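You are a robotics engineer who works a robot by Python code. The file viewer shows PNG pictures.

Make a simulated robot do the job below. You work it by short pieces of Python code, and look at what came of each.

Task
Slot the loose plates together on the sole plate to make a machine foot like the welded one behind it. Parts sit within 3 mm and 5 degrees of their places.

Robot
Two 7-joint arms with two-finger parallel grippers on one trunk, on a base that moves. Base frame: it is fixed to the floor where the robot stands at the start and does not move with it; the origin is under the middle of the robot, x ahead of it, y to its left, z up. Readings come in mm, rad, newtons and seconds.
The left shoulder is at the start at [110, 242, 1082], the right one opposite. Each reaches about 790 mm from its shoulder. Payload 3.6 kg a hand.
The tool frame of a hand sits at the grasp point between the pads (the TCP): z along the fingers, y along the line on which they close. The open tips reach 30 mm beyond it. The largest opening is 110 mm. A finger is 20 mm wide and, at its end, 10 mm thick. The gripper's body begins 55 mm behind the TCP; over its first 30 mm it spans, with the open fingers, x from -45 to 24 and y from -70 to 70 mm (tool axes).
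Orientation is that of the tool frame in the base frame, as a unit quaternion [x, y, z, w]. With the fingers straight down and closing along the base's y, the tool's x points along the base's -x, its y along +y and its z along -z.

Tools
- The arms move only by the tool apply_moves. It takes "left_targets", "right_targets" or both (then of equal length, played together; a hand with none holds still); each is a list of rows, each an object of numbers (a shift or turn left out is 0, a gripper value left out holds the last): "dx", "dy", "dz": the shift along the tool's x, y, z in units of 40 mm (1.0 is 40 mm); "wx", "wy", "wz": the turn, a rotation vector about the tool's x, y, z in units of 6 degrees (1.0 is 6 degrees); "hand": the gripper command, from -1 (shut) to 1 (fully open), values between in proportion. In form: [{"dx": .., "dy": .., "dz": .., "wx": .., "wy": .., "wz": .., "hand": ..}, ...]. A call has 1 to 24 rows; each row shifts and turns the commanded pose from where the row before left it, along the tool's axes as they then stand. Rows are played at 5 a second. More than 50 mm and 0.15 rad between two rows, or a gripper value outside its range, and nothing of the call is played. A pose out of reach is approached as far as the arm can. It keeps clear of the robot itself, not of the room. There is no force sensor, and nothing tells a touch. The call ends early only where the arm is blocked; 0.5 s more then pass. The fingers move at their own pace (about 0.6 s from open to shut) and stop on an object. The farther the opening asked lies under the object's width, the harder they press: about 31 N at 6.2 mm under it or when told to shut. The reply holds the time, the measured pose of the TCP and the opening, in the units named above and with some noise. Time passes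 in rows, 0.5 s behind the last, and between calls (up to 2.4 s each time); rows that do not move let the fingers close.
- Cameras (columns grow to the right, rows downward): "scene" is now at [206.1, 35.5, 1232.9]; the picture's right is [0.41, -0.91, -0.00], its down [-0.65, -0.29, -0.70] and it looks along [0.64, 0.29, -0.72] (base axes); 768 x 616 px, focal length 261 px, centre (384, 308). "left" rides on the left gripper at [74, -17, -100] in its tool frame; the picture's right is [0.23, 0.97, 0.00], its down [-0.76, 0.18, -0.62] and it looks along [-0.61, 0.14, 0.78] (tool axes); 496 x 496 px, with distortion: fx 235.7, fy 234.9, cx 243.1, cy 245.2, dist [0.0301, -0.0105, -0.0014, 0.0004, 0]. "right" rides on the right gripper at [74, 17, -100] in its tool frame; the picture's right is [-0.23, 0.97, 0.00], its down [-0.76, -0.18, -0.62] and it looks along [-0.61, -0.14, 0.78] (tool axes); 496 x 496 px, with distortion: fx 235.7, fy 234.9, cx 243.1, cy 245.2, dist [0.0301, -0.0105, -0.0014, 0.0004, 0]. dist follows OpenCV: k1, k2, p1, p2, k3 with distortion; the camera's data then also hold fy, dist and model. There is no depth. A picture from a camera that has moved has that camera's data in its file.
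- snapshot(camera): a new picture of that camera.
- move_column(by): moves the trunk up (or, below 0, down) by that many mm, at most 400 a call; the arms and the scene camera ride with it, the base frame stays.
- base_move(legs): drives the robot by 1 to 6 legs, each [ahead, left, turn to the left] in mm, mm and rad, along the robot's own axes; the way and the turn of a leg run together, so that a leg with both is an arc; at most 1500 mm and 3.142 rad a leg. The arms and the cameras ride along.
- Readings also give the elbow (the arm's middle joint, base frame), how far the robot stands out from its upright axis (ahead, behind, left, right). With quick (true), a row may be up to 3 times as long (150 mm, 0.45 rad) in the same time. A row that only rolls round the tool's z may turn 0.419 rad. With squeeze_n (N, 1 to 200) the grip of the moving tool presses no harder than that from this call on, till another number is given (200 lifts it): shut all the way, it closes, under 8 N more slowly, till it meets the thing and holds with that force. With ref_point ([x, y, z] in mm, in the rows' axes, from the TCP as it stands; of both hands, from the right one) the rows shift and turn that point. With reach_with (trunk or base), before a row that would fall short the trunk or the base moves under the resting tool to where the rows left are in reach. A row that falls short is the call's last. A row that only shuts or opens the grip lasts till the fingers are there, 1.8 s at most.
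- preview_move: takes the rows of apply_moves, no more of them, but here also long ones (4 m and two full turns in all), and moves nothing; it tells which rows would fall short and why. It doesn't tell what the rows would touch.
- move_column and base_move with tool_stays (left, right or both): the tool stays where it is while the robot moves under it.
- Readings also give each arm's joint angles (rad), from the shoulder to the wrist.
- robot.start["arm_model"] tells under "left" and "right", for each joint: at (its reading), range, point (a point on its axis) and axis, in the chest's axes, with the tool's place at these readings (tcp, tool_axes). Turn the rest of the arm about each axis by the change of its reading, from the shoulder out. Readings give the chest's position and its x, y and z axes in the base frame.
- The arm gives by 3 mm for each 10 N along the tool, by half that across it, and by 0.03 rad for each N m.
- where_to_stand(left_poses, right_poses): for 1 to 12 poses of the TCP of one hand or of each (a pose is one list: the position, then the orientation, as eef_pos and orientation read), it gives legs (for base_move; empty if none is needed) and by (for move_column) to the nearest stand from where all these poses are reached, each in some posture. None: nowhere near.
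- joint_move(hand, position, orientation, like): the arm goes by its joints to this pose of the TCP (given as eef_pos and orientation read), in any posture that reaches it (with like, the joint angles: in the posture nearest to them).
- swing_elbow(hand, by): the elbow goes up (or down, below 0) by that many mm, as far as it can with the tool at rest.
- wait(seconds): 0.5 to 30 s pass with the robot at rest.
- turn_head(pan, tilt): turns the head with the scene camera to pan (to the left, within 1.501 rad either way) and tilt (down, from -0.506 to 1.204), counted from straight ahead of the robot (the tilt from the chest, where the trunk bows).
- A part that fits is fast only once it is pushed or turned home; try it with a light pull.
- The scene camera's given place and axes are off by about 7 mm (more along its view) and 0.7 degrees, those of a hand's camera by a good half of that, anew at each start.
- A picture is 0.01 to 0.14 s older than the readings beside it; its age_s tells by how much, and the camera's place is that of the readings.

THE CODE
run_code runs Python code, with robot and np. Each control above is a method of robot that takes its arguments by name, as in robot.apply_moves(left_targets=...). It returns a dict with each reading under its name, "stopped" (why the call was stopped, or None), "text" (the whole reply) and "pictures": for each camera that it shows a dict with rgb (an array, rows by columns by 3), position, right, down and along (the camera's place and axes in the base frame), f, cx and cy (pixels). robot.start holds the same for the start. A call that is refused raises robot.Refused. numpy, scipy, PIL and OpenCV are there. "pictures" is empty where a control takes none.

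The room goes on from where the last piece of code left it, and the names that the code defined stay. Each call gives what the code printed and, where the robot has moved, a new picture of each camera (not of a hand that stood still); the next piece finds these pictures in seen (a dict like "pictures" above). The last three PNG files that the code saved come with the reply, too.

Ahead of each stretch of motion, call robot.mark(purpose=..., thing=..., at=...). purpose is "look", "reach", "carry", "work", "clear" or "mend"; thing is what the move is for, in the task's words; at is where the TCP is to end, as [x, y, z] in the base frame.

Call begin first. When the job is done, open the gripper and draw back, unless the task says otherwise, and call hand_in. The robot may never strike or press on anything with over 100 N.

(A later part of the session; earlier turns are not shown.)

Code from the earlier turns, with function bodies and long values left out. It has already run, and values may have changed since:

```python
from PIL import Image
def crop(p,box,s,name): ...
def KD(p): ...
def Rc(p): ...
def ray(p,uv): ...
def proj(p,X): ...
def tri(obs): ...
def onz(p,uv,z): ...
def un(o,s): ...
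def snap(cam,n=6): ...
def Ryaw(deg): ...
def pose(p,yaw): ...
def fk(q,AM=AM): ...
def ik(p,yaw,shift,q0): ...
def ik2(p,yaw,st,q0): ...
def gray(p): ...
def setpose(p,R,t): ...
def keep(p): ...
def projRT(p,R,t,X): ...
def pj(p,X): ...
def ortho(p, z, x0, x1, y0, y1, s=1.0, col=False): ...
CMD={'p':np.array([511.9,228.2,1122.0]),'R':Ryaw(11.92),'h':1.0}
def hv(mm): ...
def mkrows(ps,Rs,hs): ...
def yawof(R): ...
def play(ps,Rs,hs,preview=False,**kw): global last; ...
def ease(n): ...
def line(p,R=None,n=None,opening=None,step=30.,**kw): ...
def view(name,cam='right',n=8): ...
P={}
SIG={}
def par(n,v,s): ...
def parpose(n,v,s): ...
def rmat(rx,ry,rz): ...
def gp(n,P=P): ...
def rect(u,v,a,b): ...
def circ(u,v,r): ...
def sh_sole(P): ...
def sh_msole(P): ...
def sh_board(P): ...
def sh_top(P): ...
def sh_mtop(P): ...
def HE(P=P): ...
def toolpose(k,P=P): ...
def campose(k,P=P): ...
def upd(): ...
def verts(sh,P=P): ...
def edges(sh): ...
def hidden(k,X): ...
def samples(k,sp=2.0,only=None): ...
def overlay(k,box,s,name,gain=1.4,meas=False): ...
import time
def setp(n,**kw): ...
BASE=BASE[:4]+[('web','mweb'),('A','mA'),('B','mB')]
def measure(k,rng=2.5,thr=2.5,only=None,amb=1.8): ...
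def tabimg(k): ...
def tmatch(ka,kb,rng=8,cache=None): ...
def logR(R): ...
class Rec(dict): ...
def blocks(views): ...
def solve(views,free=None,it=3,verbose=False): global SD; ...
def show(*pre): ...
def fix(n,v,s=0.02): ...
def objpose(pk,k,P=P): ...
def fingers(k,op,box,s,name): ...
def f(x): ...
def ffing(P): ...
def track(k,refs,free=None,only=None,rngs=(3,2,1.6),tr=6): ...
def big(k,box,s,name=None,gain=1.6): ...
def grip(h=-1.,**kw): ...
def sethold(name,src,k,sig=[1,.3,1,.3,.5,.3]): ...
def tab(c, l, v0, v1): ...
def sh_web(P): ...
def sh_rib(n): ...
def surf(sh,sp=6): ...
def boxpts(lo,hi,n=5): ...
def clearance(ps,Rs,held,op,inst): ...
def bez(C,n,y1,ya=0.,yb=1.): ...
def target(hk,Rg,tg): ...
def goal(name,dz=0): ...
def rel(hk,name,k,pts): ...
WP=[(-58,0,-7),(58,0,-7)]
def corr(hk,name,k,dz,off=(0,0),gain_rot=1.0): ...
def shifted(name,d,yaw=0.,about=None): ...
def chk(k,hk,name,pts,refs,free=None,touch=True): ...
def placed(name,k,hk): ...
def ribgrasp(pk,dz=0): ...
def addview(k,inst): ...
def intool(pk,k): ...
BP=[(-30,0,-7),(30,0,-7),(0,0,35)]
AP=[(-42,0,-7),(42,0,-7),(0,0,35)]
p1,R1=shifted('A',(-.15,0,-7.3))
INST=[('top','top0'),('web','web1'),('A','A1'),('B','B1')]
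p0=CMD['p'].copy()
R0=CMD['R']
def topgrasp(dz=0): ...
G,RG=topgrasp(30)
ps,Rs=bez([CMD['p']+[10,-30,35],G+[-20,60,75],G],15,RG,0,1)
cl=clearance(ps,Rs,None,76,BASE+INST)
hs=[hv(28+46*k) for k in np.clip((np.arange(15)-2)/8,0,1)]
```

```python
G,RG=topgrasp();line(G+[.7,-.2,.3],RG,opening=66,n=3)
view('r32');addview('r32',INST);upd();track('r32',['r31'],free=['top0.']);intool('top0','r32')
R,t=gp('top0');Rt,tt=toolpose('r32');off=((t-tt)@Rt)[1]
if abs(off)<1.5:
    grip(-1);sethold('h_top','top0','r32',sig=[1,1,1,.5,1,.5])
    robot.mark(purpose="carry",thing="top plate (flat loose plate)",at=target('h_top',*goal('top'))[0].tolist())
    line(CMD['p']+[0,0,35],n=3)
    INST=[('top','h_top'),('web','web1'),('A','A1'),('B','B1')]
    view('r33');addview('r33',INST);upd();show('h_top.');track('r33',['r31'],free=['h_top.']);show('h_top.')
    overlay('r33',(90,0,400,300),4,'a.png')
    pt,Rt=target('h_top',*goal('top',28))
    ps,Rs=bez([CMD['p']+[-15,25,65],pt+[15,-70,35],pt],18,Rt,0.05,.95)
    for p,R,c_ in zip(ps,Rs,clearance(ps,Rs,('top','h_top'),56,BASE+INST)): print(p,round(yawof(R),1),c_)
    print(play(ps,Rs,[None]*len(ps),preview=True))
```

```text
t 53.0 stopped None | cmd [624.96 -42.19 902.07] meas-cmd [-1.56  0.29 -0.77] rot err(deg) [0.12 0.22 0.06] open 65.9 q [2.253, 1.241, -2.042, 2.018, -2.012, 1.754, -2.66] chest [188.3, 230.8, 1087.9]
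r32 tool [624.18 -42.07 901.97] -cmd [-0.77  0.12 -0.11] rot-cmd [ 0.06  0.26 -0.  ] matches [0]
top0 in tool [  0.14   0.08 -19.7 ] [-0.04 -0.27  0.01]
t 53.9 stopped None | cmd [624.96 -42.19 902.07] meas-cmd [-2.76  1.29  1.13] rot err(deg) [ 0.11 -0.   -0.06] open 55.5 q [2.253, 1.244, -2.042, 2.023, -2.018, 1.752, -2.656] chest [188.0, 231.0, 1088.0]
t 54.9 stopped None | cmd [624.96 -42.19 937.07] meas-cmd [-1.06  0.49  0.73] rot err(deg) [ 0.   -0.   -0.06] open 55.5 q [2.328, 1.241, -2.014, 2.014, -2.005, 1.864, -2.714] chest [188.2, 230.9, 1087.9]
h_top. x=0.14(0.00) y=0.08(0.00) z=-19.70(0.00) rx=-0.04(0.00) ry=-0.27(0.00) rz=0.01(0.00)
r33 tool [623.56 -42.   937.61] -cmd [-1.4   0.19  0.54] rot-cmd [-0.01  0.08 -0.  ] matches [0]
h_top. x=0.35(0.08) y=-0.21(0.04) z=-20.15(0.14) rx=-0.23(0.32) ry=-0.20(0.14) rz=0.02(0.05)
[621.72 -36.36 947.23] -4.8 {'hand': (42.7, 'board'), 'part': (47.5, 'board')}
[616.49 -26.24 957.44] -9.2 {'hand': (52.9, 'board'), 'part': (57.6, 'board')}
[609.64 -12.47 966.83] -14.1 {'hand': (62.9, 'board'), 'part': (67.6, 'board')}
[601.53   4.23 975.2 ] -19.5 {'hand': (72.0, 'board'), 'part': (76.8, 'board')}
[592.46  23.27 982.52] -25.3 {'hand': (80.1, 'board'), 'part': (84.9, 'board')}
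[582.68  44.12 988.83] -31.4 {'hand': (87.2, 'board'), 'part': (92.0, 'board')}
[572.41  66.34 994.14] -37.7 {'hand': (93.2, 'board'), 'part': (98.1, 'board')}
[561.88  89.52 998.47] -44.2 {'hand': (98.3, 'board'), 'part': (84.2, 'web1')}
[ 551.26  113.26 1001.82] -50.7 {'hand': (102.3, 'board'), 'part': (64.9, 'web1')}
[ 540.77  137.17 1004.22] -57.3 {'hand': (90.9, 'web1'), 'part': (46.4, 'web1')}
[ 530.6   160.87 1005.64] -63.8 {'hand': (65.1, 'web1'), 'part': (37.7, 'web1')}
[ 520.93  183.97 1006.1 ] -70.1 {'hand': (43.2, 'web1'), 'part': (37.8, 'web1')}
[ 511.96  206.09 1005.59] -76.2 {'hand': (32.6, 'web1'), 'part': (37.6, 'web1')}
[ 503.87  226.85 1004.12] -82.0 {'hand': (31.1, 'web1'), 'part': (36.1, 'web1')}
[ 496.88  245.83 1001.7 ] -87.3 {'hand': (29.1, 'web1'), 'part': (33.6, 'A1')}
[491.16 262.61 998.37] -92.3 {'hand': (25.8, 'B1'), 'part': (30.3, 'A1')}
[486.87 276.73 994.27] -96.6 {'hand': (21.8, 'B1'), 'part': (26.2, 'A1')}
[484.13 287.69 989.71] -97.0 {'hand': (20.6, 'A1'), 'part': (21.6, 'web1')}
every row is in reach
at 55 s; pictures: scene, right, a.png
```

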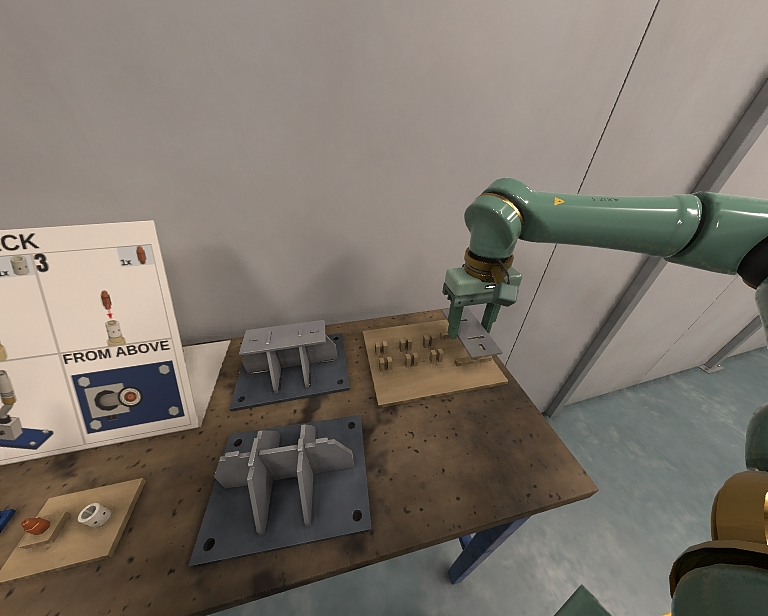

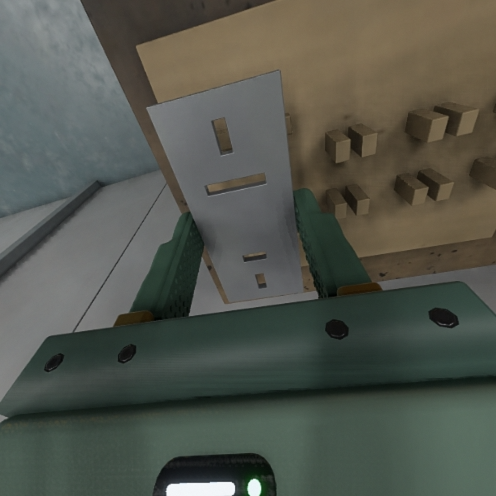

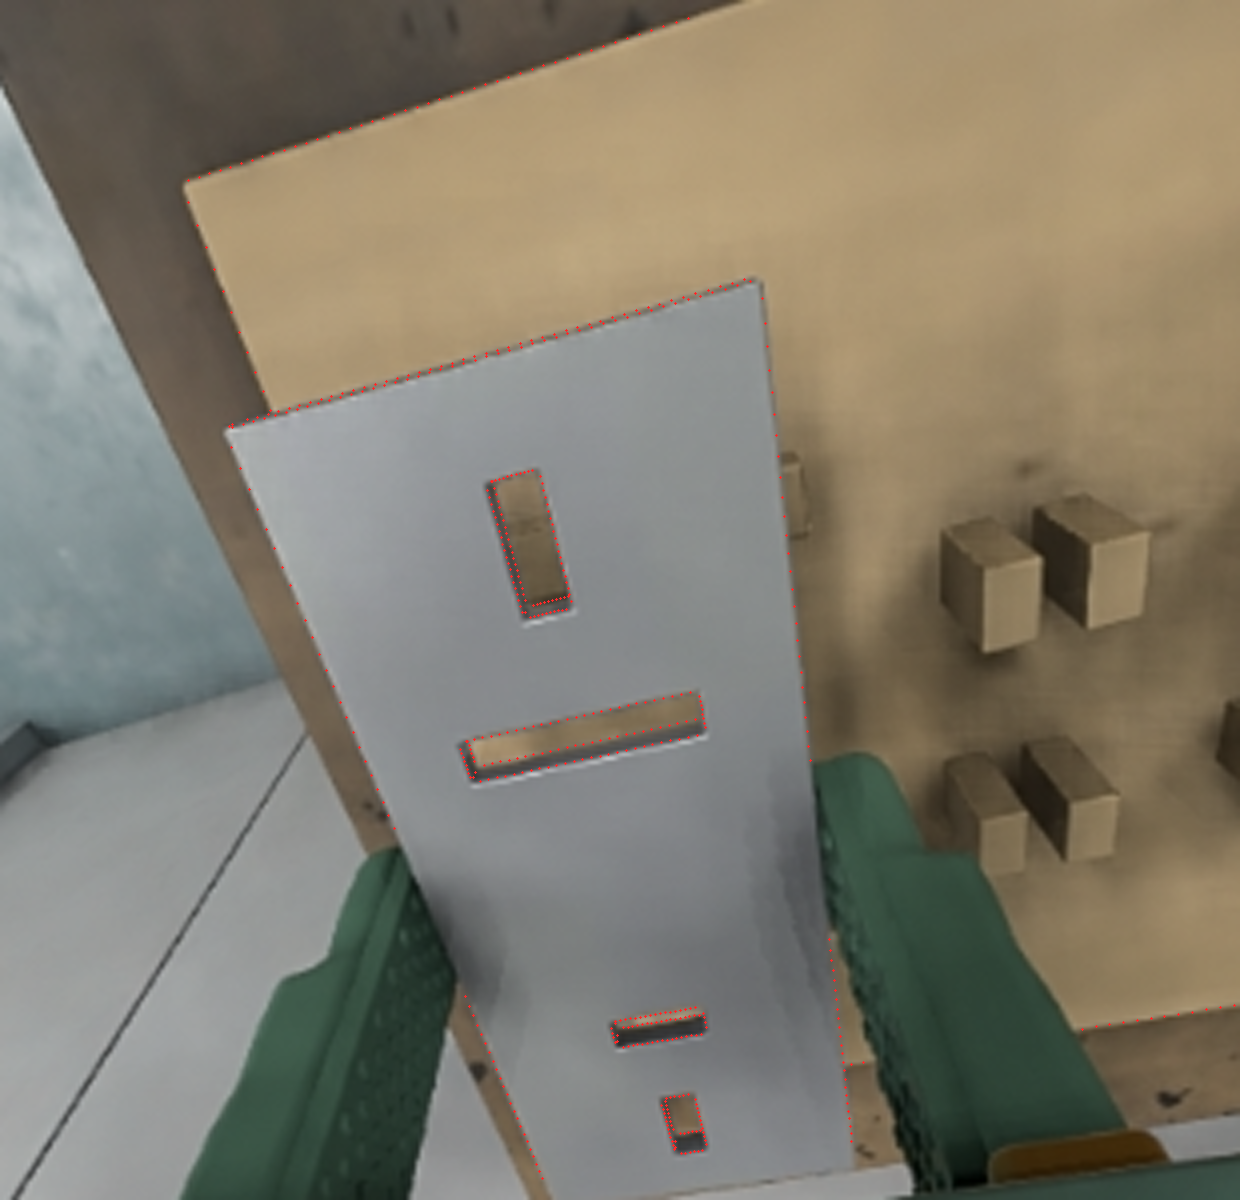

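```python
play(ps,Rs,[None]*len(ps))
TP=[(-48,0,-5),(-25,0,-5),(25,0,-5),(48,0,-5)]
def tabs(k,hk='h_top'):
    # tab tops relative to their slots, in the top plate's axes
    R,t=objpose(hk,k);H=P['H']+P['tu'];o=[]
    for pk,q,s in (('web1',(-48,0,H),-48),('A1',(0,0,H),-25),('B1',(0,0,H),25),('web1',(48,0,H),48)):
        Rp,tp=gp(pk);o.append(np.array([s,0,-P['to.t']])-(Rp@np.array(q)+tp-t)@R)
    print('slot minus tab (u along, v across, gap):',*o)
view('r34');addview('r34',INST);upd();track('r34',['r7','r12','r1'],free=['h_top.']);rel('h_top','top','r34',TP);show('h_top.');tabs('r34')
overlay('r34',(0,0,496,330),3,'a.png')
```

```text
t 59.0 stopped None | cmd [484.13 287.69 989.71] meas-cmd [-2.43  0.41 -0.31] rot err(deg) [-0.18  0.26 -0.18] open 55.5 q [2.159, 0.262, -1.555, 1.977, -1.831, 1.864, -0.115] chest [191.2, 231.2, 1084.5]
r34 tool [482.66 287.61 989.19] -cmd [-1.47 -0.09 -0.51] rot-cmd [-0.13  0.2  -0.19] matches [8, 10, 7]
r34 part-goal in the goal axes: origin [ 0.56 -1.61 27.52] rot [ 0.28  0.29 -0.25] | [ 0.53 -1.38 27.77] [ 0.53 -1.48 27.65] [ 0.53 -1.69 27.4 ] [ 0.53 -1.79 27.28]
h_top. x=0.59(0.08) y=-0.30(0.05) z=-20.12(0.14) rx=0.23(0.32) ry=0.25(0.14) rz=-0.04(0.05)
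slot minus tab (u along, v across, gap): [ 0.54 -0.97 21.4 ] [ 0.52 -1.43 21.29] [ 0.21 -1.49 21.83] [ 0.54 -1.32 21.08]
at 59 s; pictures: scene, right, a.png
```

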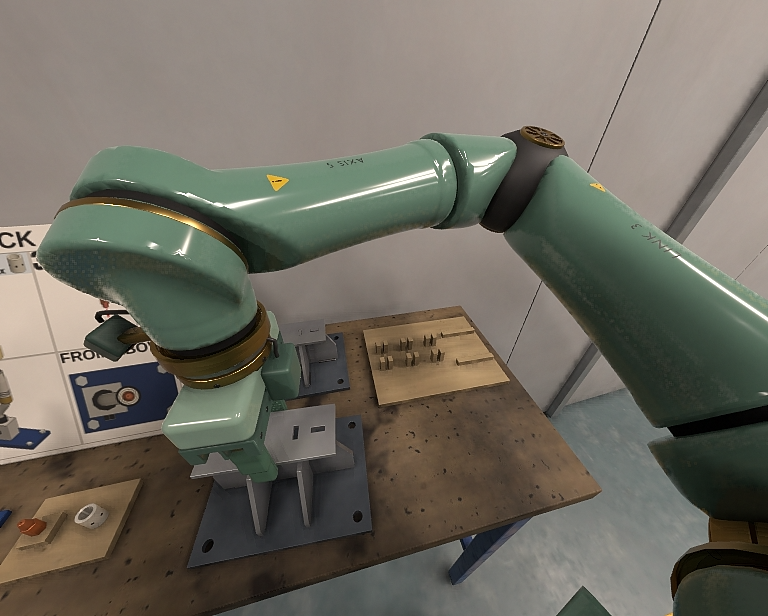

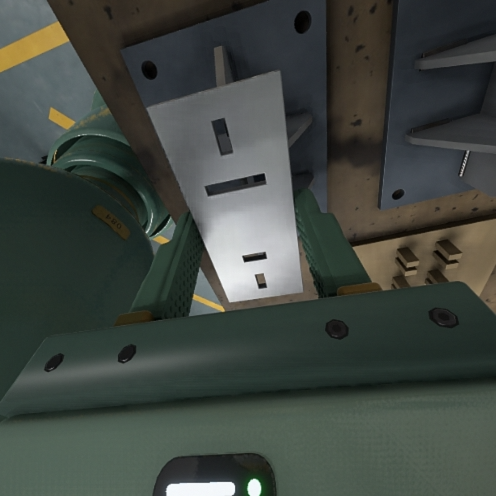

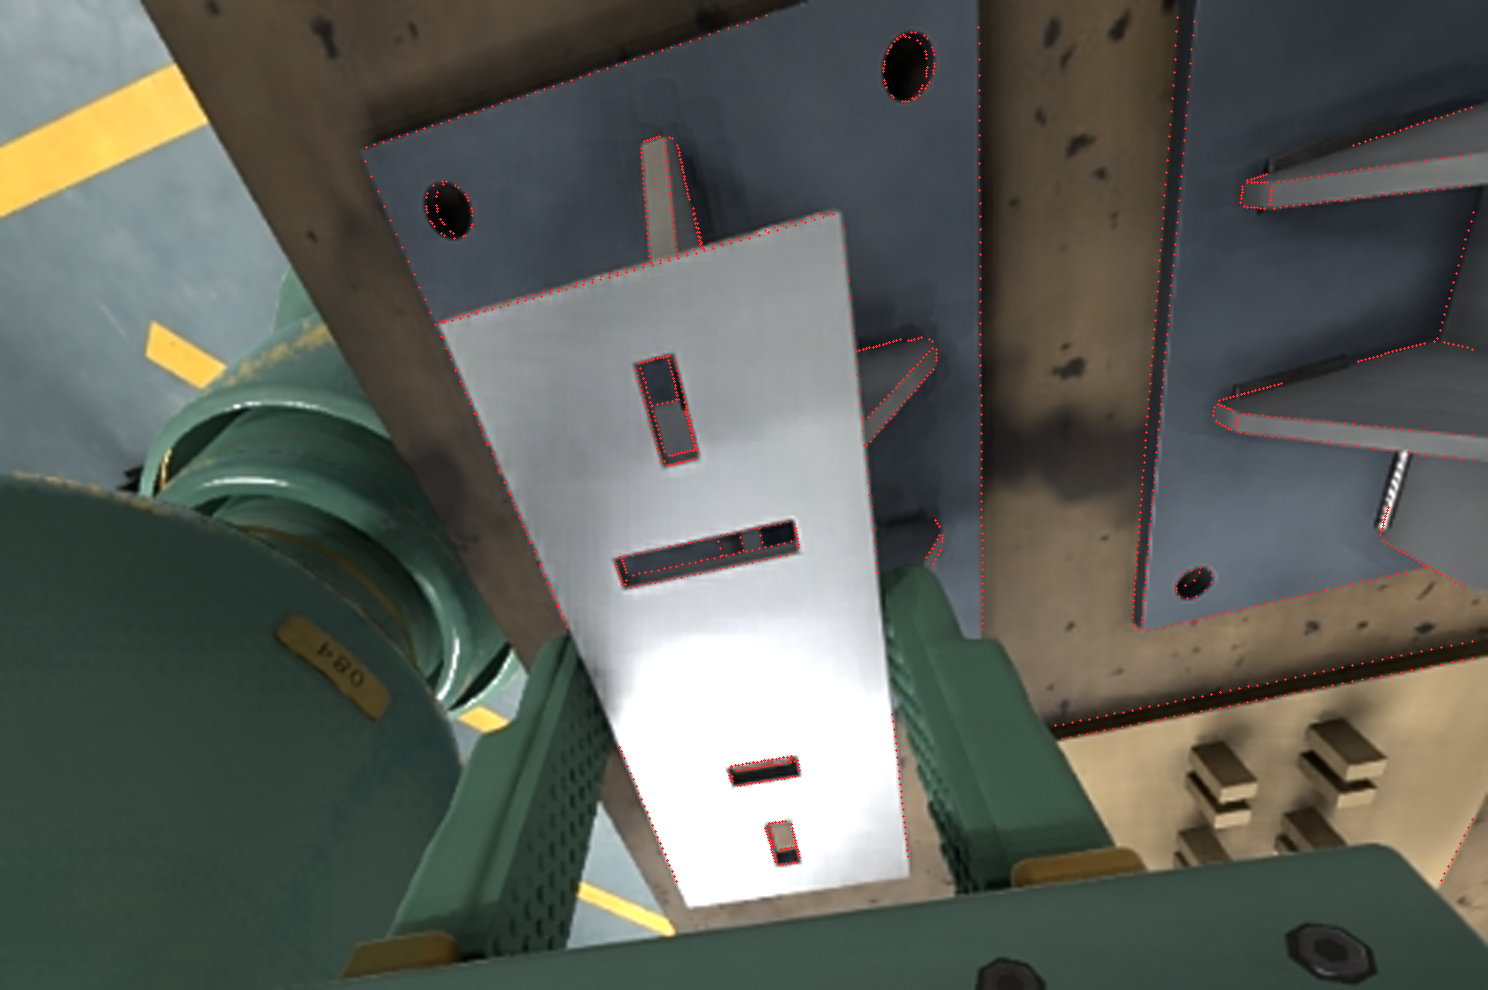

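```python
t0=time.time()
for n in ('web1','A1','B1'):
    setp(n,z=P['sole.z'],rx=0,ry=0);SIG[n+'.z']=.15;SIG[n+'.ry']=.05;SIG[n+'.rx']=.15
SUB=['r1','r2','r3','r4','r7','r12','r16','r22','r23','r26','r28','r29','r30','r31','r32','r33','r34']
for k in ['r1','r2','r3','r4','r7','r12','r22','r30','r33','r34']: measure(k,1.5)
solve(SUB,it=2);print(time.time()-t0)
show('he.','sole.','h_top.','to.','H','tu','td')
rel('web1','web','r34',WP+[(-48,0,76),(48,0,76)]);rel('A1','A','r34',[(0,0,76)]);rel('B1','B','r34',[(0,0,76)]);rel('h_top','top','r34',TP);tabs('r34')
```

```text
8.843051433563232
he. x=-0.92(0.09) y=-0.97(0.07) z=7.43(0.14) rx=0.45(0.01) ry=0.10(0.02) rz=-0.21(0.02)
sole. x=484.07(0.07) y=287.81(0.07) z=866.22(0.13) rx=0.03(0.02) ry=0.00(0.02) rz=-7.01(0.02)
h_top. x=0.24(0.10) y=-0.13(0.06) z=-20.27(0.18) rx=0.08(0.26) ry=0.04(0.11) rz=-0.01(0.04)
to. a=131.80(0.08) b=55.80(0.05) t=4.95(0.07) u1=-48.00(0.03) u2=48.00(0.03) l1=14.72(0.08) l2=14.65(0.20) w1=5.89(0.05) uA=-25.03(0.02) vA=-0.01(0.03) uB=25.00(0.03) vB=0.00(0.03) wA=5.72(0.04) lA=30.97(0.10) lB=14.89(0.20)
H =70.23(0.07)
tu =6.16(0.03)
td =6.67(0.20)
r34 part-goal in the goal axes: origin [-0.13 -0.22  0.22] rot [ 0.07  0.04 -0.06] | [-0.13 -0.15  0.26] [-0.13 -0.27  0.18] [-0.07 -0.26  0.25] [-0.07 -0.36  0.18]
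r34 part-goal in the goal axes: origin [ 0.08 -0.16  0.15] rot [-0.1  -0.   -0.17] | [ 0.08 -0.03  0.15]
r34 part-goal in the goal axes: origin [-0.31 -0.42  0.06] rot [-0.18  0.02 -0.09] | [-0.28 -0.19  0.06]
r34 part-goal in the goal axes: origin [ 0.44 -1.56 27.55] rot [ 0.11  0.09 -0.24] | [ 0.43 -1.35 27.62] [ 0.43 -1.45 27.58] [ 0.43 -1.65 27.51] [ 0.43 -1.75 27.47]
slot minus tab (u along, v across, gap): [ 0.47 -1.05 21.21] [ 0.37 -1.48 21.28] [ 0.22 -1.33 21.29] [ 0.48 -1.34 21.13]
at 59 s; pictures: none, as the robot has not moved
```

```python
Q=[shifted('top',(-.35*f,1.15*f,-d),.15*f) for f,d in ((.5,4),(1,10),(1,16),(1,19.2))]
play([q[0] for q in Q],[q[1] for q in Q],[None]*len(Q))
chk('r35','h_top','top',TP,['r34','r7','r12'],free=['h_top.'],touch=False);show('h_top.');tabs('r35')
Image.fromarray(np.hstack([big('r35',(190,105,290,300),6,gain=1.3),overlay('r35',(190,105,290,300),6,None,1.3)])).save('a.png')
```

```text
t 60.2 stopped None | cmd [485.32 287.91 970.51] meas-cmd [-1.02  0.09  1.09] rot err(deg) [-0.18  0.26 -0.33] open 55.5 q [2.124, 0.26, -1.58, 1.993, -1.861, 1.833, -0.091] chest [191.2, 231.3, 1084.5]
r35 tool [483.74 288.34 970.86] -cmd [-1.58  0.43  0.36] rot-cmd [-0.14  0.27 -0.28] matches [9, 8, 9]
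r35 part-goal in the goal axes: origin [-0.2  -0.59  9.2 ] rot [ 0.5   0.13 -0.19] | [-0.21 -0.39  9.31] [-0.21 -0.46  9.25] [-0.21 -0.63  9.14] [-0.21 -0.71  9.09]
h_top. x=0.34(0.05) y=-0.18(0.03) z=-20.26(0.10) rx=0.51(0.24) ry=0.11(0.10) rz=-0.04(0.04)
slot minus tab (u along, v across, gap): [-0.15 -0.1   2.89] [-0.25 -0.51  2.95] [-0.4  -0.32  2.93] [-0.15 -0.32  2.75]
at 60 s; pictures: scene, right, a.png
```

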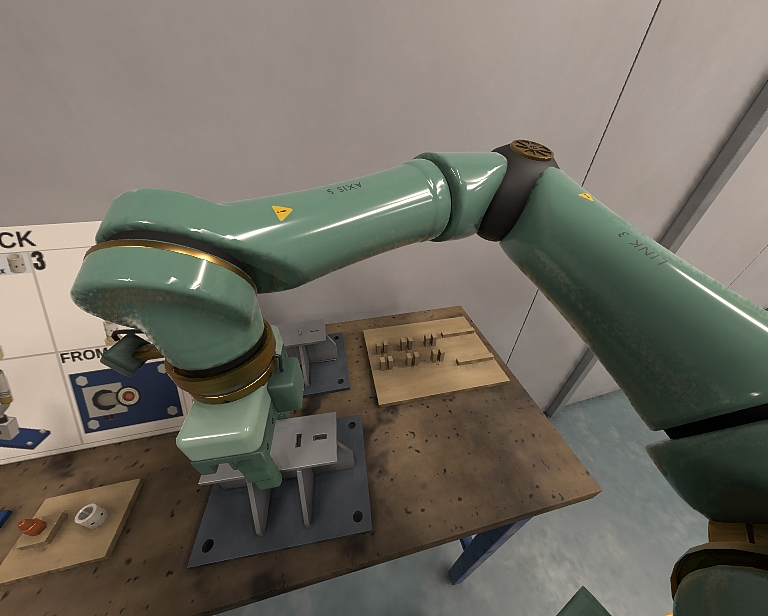

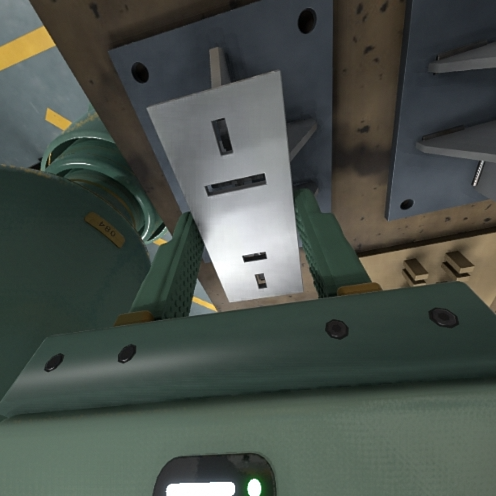

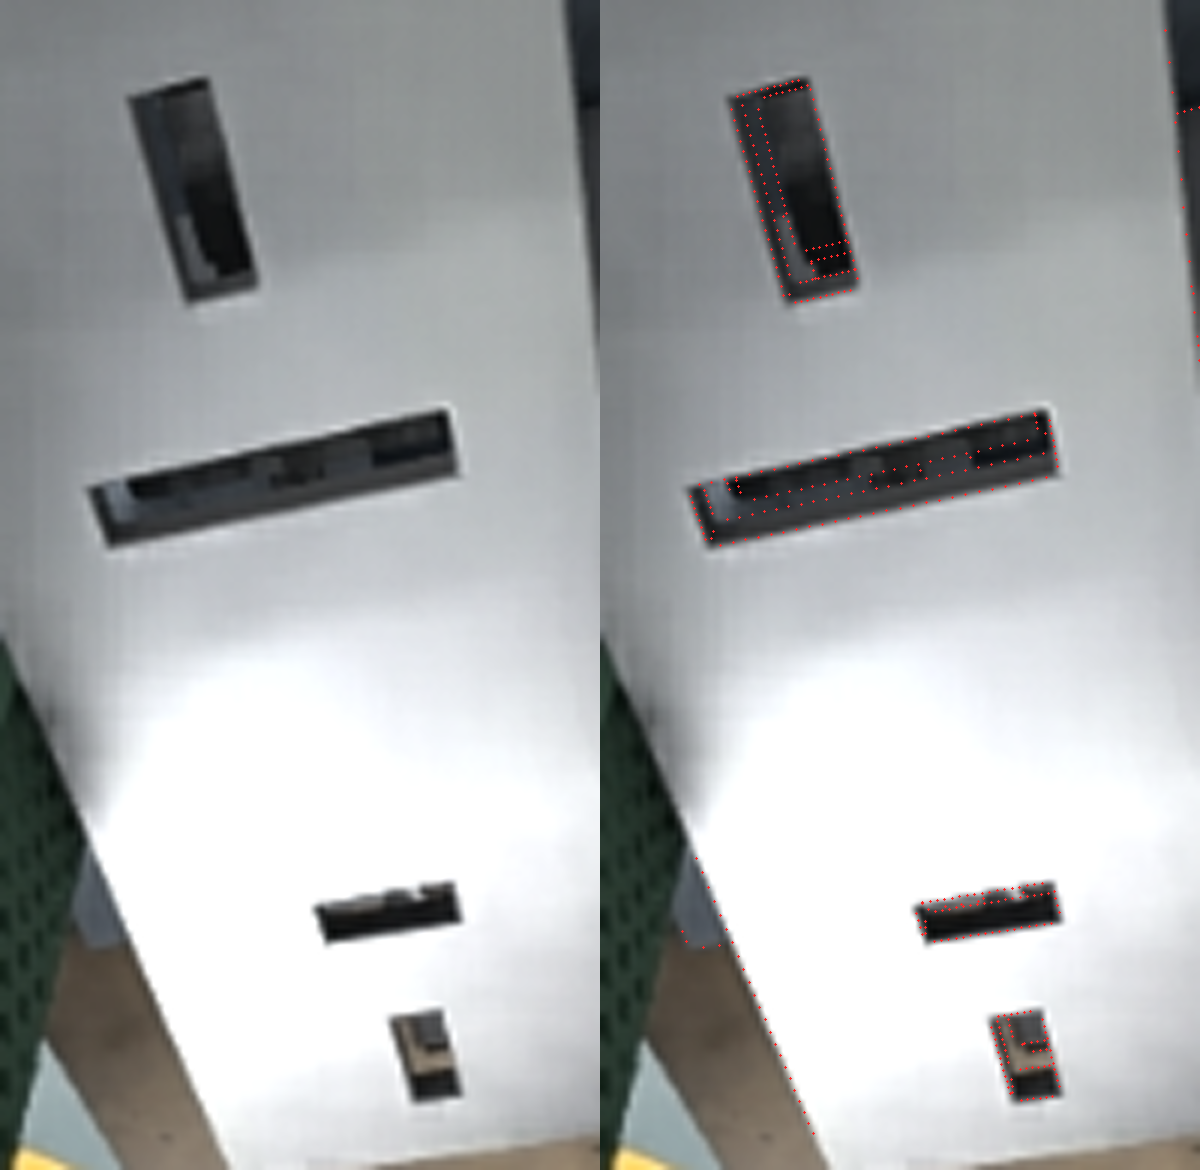

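```python
Q=[shifted('top',(.3,.25,-d),.04) for d in (1,2.5,4,5.5)]
play([q[0] for q in Q],[q[1] for q in Q],[None]*len(Q))
chk('r36','h_top','top',TP,['r34','r7','r12'],free=['h_top.']);show('h_top.');tabs('r36')
Image.fromarray(np.hstack([big('r36',(190,105,290,300),6,gain=1.3),overlay('r36',(190,105,290,300),6,None,1.3)])).save('a.png')
```

```text
t 61.4 stopped None | cmd [485.53 287.58 965.01] meas-cmd [-1.63  1.22 -0.21] rot err(deg) [-0.17  0.42 -0.37] open 55.5 q [2.114, 0.26, -1.59, 1.997, -1.869, 1.824, -0.086] chest [191.1, 231.3, 1084.5]
r36 tool [484.27 288.13 964.98] -cmd [-1.25  0.55 -0.02] rot-cmd [-0.14  0.28 -0.36] matches [9, 8, 9]
r36 part-goal in the goal axes: origin [-0.08 -0.05  3.3 ] rot [ 0.44  0.16 -0.26] | [-0.09  0.21  3.44] [-0.09  0.1   3.37] [-0.09 -0.12  3.23] [-0.09 -0.23  3.16]
h_top. x=0.32(0.06) y=-0.19(0.04) z=-20.27(0.10) rx=0.47(0.27) ry=0.15(0.10) rz=-0.07(0.04)
slot minus tab (u along, v across, gap): [-0.01  0.44 -2.98] [-0.11  0.   -2.94] [-0.27  0.13 -2.99] [-0.01  0.11 -3.18]
at 61 s; pictures: scene, right, a.png
```

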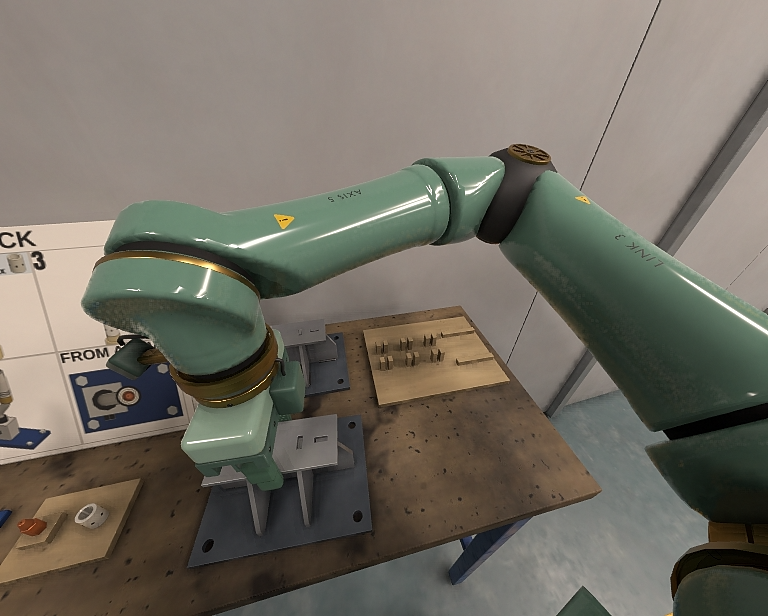

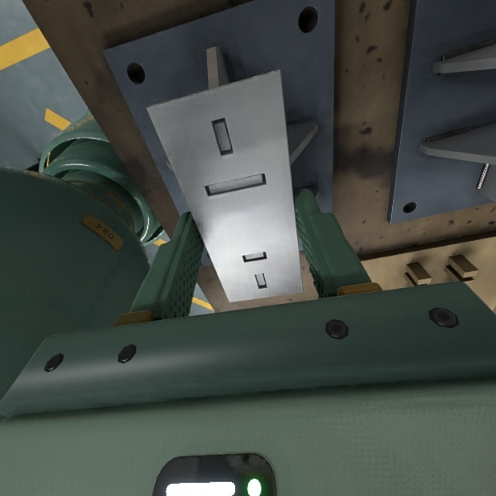

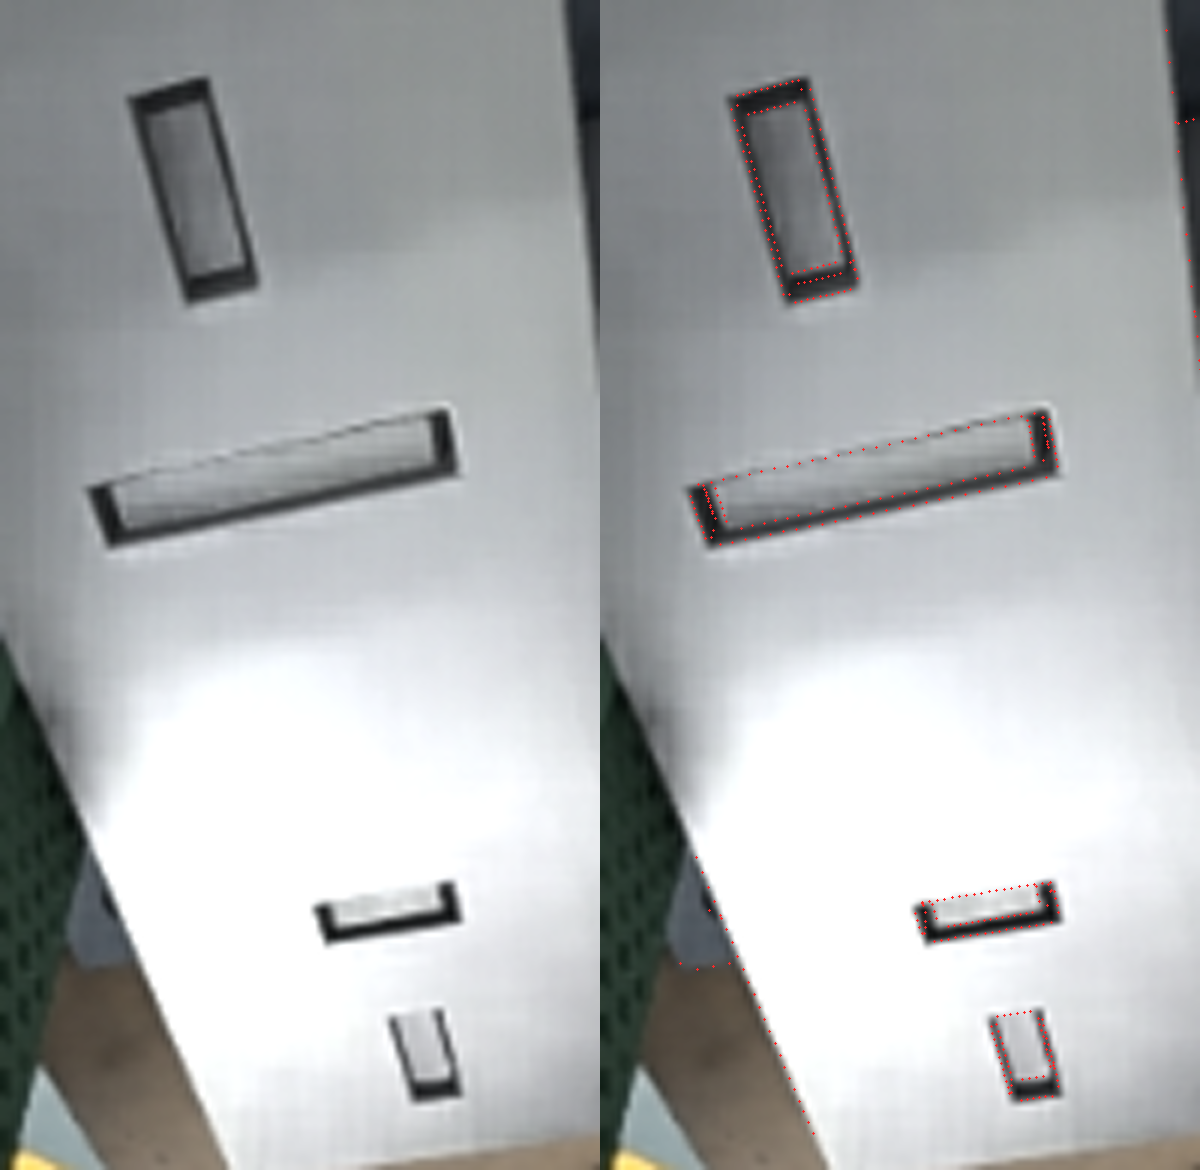

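```python
p1,R1=shifted('top',(0,-.1,-6.2));robot.mark(purpose="work",thing="top plate (flat loose plate)",at=p1.tolist())
line(p1,R1,n=3)
chk('r37','h_top','top',TP,['r34','r7','r12'],free=['h_top.']);show('h_top.');tabs('r37')
Image.fromarray(np.hstack([big('r37',(190,105,290,300),6,gain=1.1),overlay('r37',(190,105,290,300),6,None,1.1)])).save('a.png')
```

```text
t 62.2 stopped None | cmd [485.43 287.6  958.81] meas-cmd [-2.53  0.8   2.79] rot err(deg) [-0.11  0.17  0.04] open 55.5 q [2.107, 0.26, -1.595, 2.0, -1.876, 1.817, -0.087] chest [190.7, 231.1, 1084.6]
r37 tool [484.18 287.87 961.73] -cmd [-1.25  0.27  2.92] rot-cmd [-0.07  0.19  0.09] matches [9, 8, 9]
r37 part-goal in the goal axes: origin [ 0.21 -0.11 -0.04] rot [0.55 0.28 0.16] | [ 0.19 -0.2   0.2 ] [ 0.19 -0.13  0.08] [ 0.19  0.01 -0.16] [ 0.19  0.07 -0.27]
h_top. x=0.36(0.07) y=-0.21(0.04) z=-20.36(0.11) rx=0.50(0.30) ry=0.18(0.11) rz=-0.09(0.04)
slot minus tab (u along, v across, gap): [ 0.29  0.   -6.22] [ 0.19 -0.27 -6.22] [ 0.03  0.23 -6.38] [ 0.29  0.37 -6.62]
at 62 s; pictures: scene, right, a.png
```

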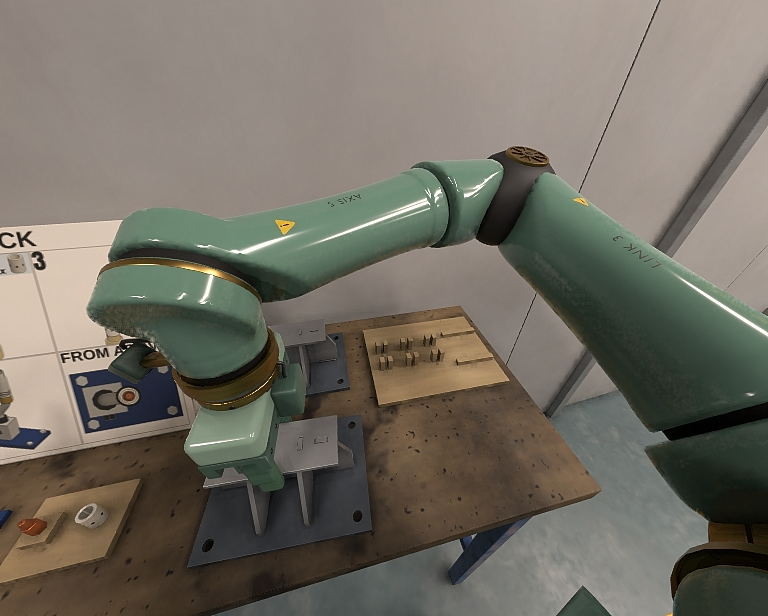

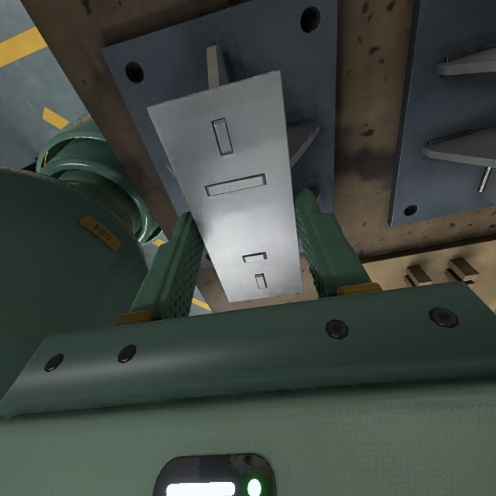

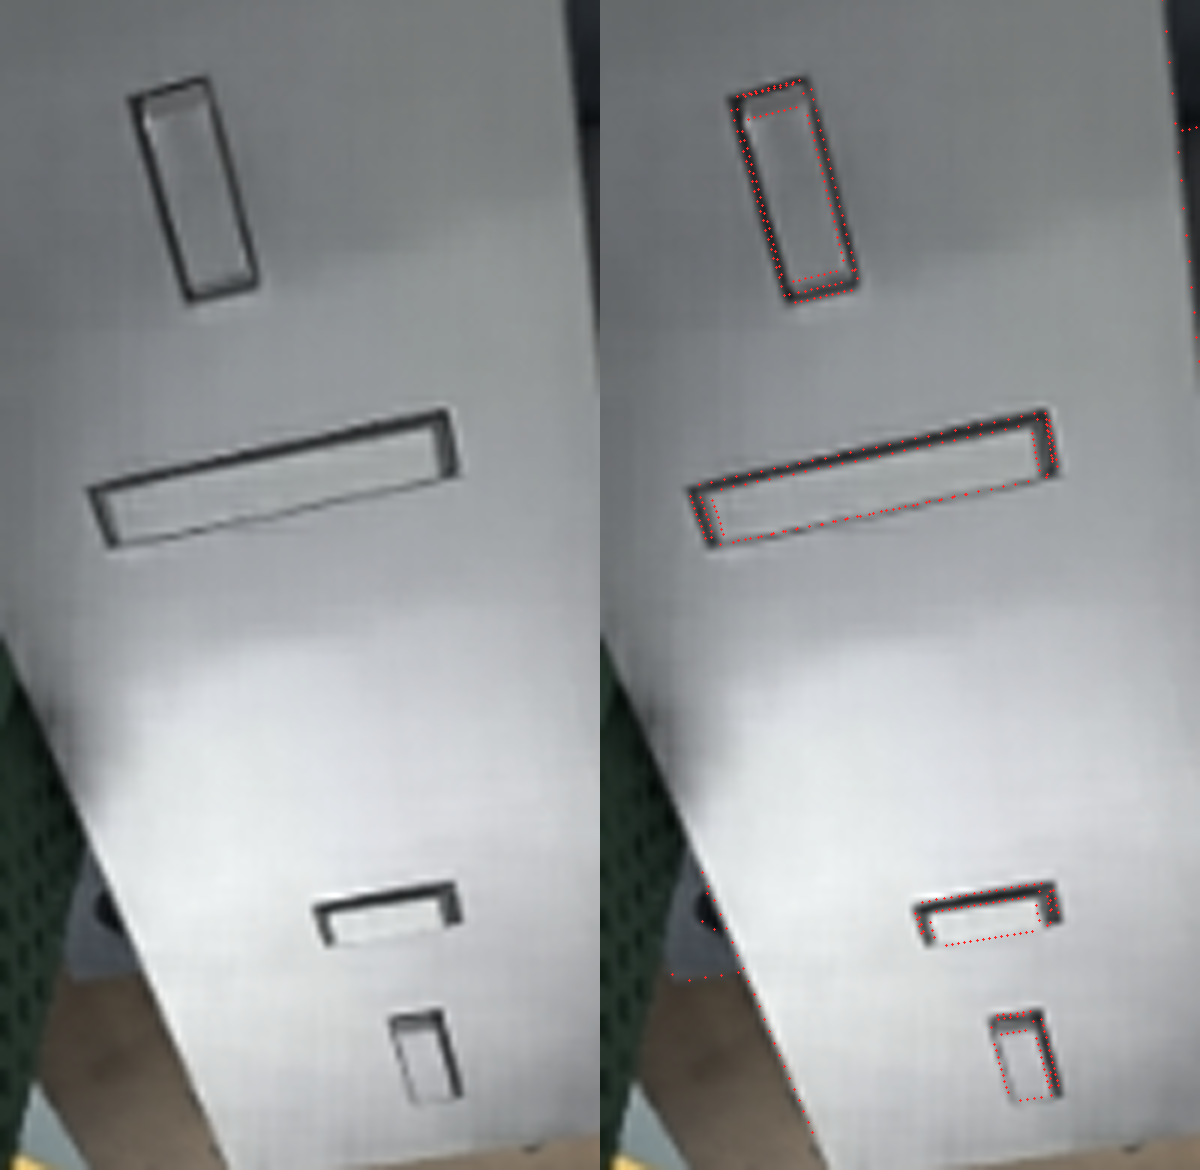

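```python
placed('top1','r37','h_top');SIG['top1.ry']=1
INST=[('top','top1'),('web','web1'),('A','A1'),('B','B1')]
p0=CMD['p'].copy();R0=CMD['R']
robot.mark(purpose="clear",thing="finished machine foot",at=(p0+[0,-30,130]).tolist())
D=[(-.3,0,2.5),(-.6,.2,3),(-.6,.2,10),(0,0,30),(0,-4,58),(0,-13,88),(0,-23,114),(0,-30,130)]
play([p0+d for d in D],[R0]*len(D),[hv(66),hv(80),hv(92),hv(104),1.0,None,None,None])
view('r38');addview('r38',INST);upd();track('r38',['r34','r12','r1'],free=['top1.','web1.','A1.','B1.'])
for pk,n in (('web1','web'),('A1','A'),('B1','B'),('top1','top')): rel(pk,n,'r38',[])
overlay('r38',(60,0,496,300),3,'a.png',1.2)
view('s3','scene');big('s3',(170,300,400,580),4,'b.png',1.2)
view('l2','left');big('l2',(0,0,220,240),5,'c.png',1.2)
```

```text
t 64.2 stopped None | cmd [ 485.43  257.6  1088.81] meas-cmd [-1.93 -0.5   0.39] rot err(deg) [-0.18  0.25  0.04] open 109.6 q [2.367, 0.347, -1.468, 1.897, -1.682, 2.046, -0.328] chest [191.0, 231.2, 1084.5]
r38 tool [ 484.01  257.23 1089.55] -cmd [-1.42 -0.37  0.75] rot-cmd [-0.19  0.33  0.1 ] matches [7, 8, 58]
r38 part-goal in the goal axes: origin [-0.13 -0.44  0.11] rot [-0.1  -0.02 -0.08] | 
r38 part-goal in the goal axes: origin [ 0.03 -0.27  0.1 ] rot [-0.12 -0.   -0.17] | 
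r38 part-goal in the goal axes: origin [-0.13 -0.37  0.12] rot [-0.1  -0.   -0.07] | 
r38 part-goal in the goal axes: origin [-0.06 -0.07 -0.79] rot [ 0.22 -0.65  0.27] |
at 64 s; pictures: scene, right, a.png, b.png, c.png
```

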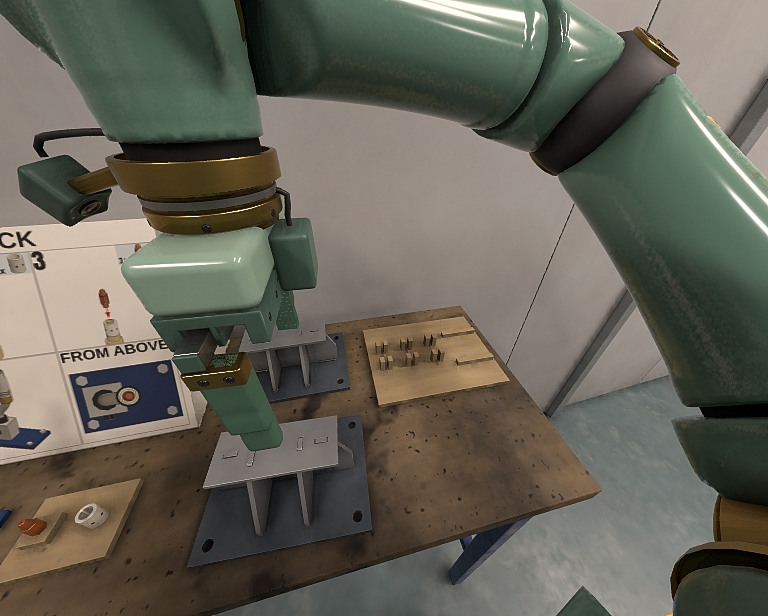

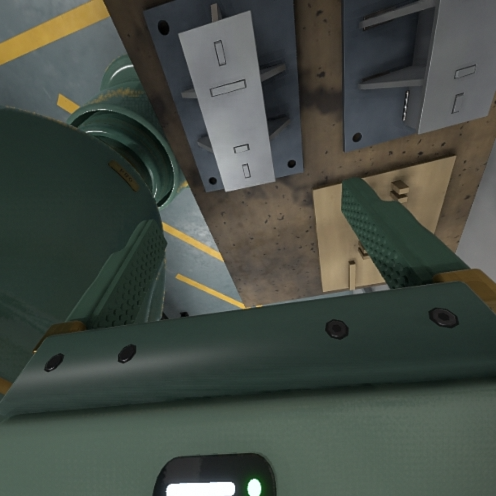

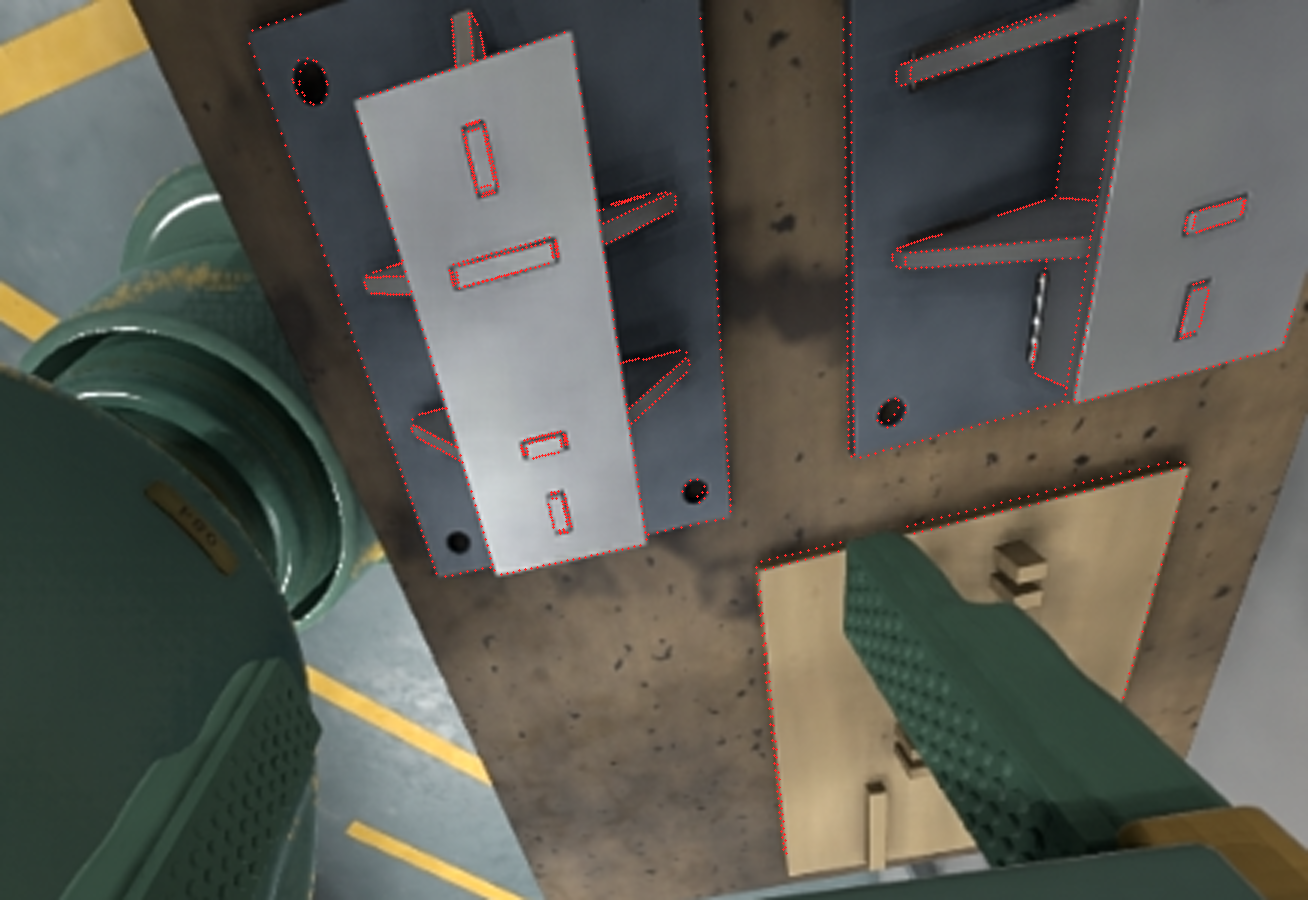

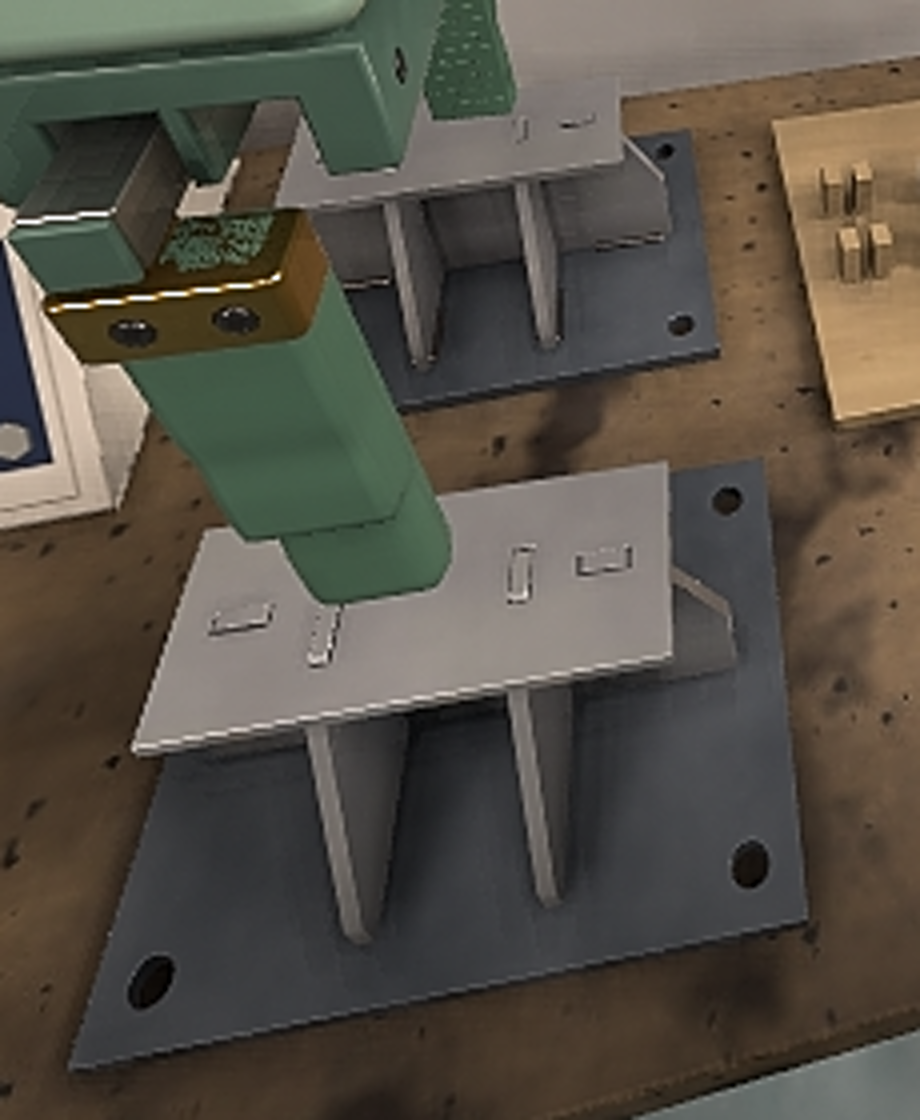

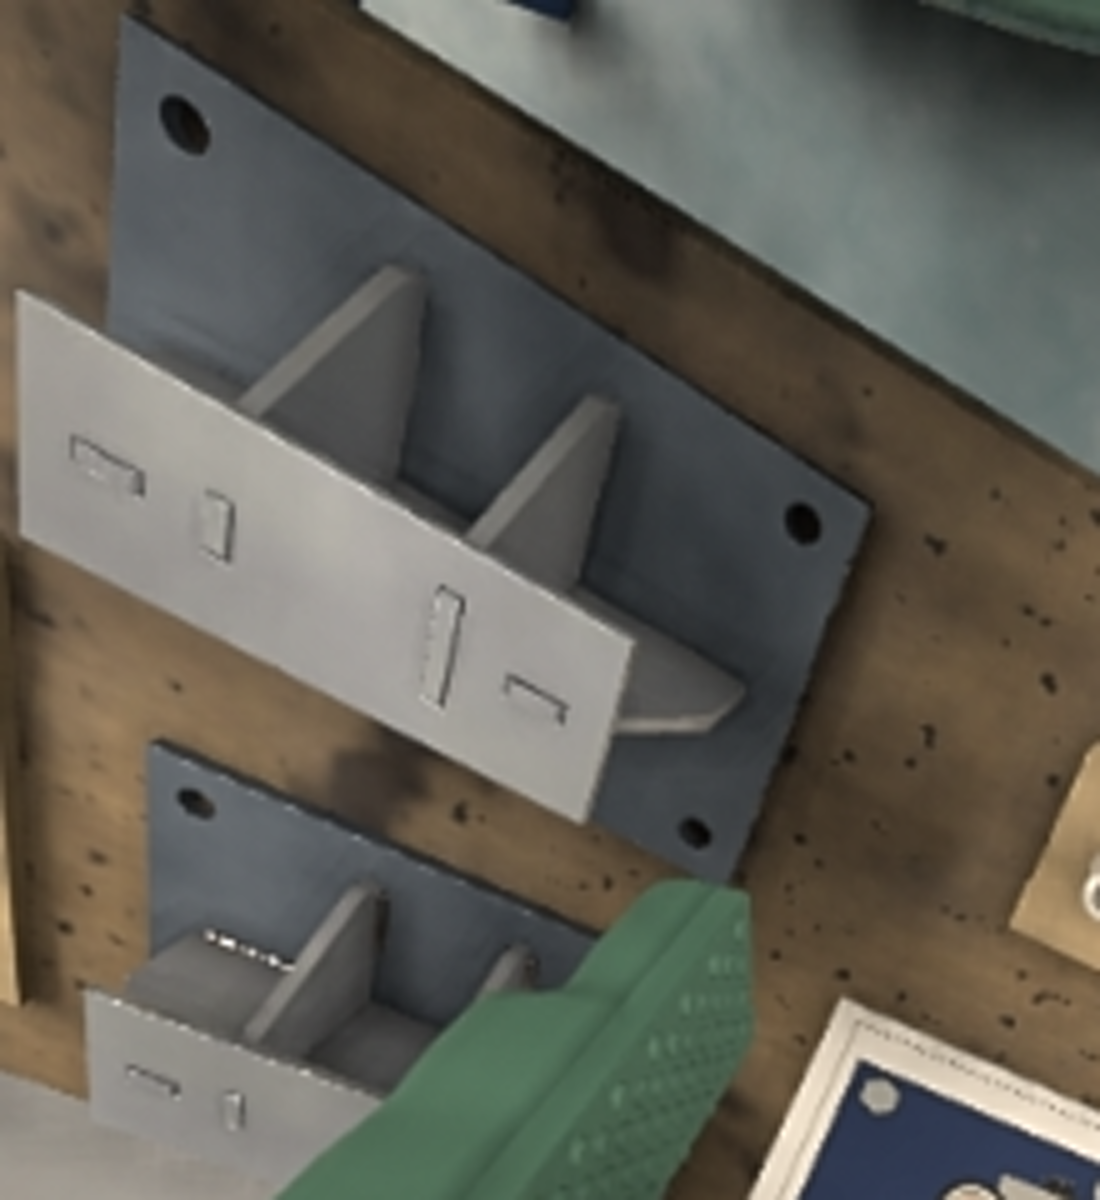

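Request:
hand_in()

```text
Handed in.
```

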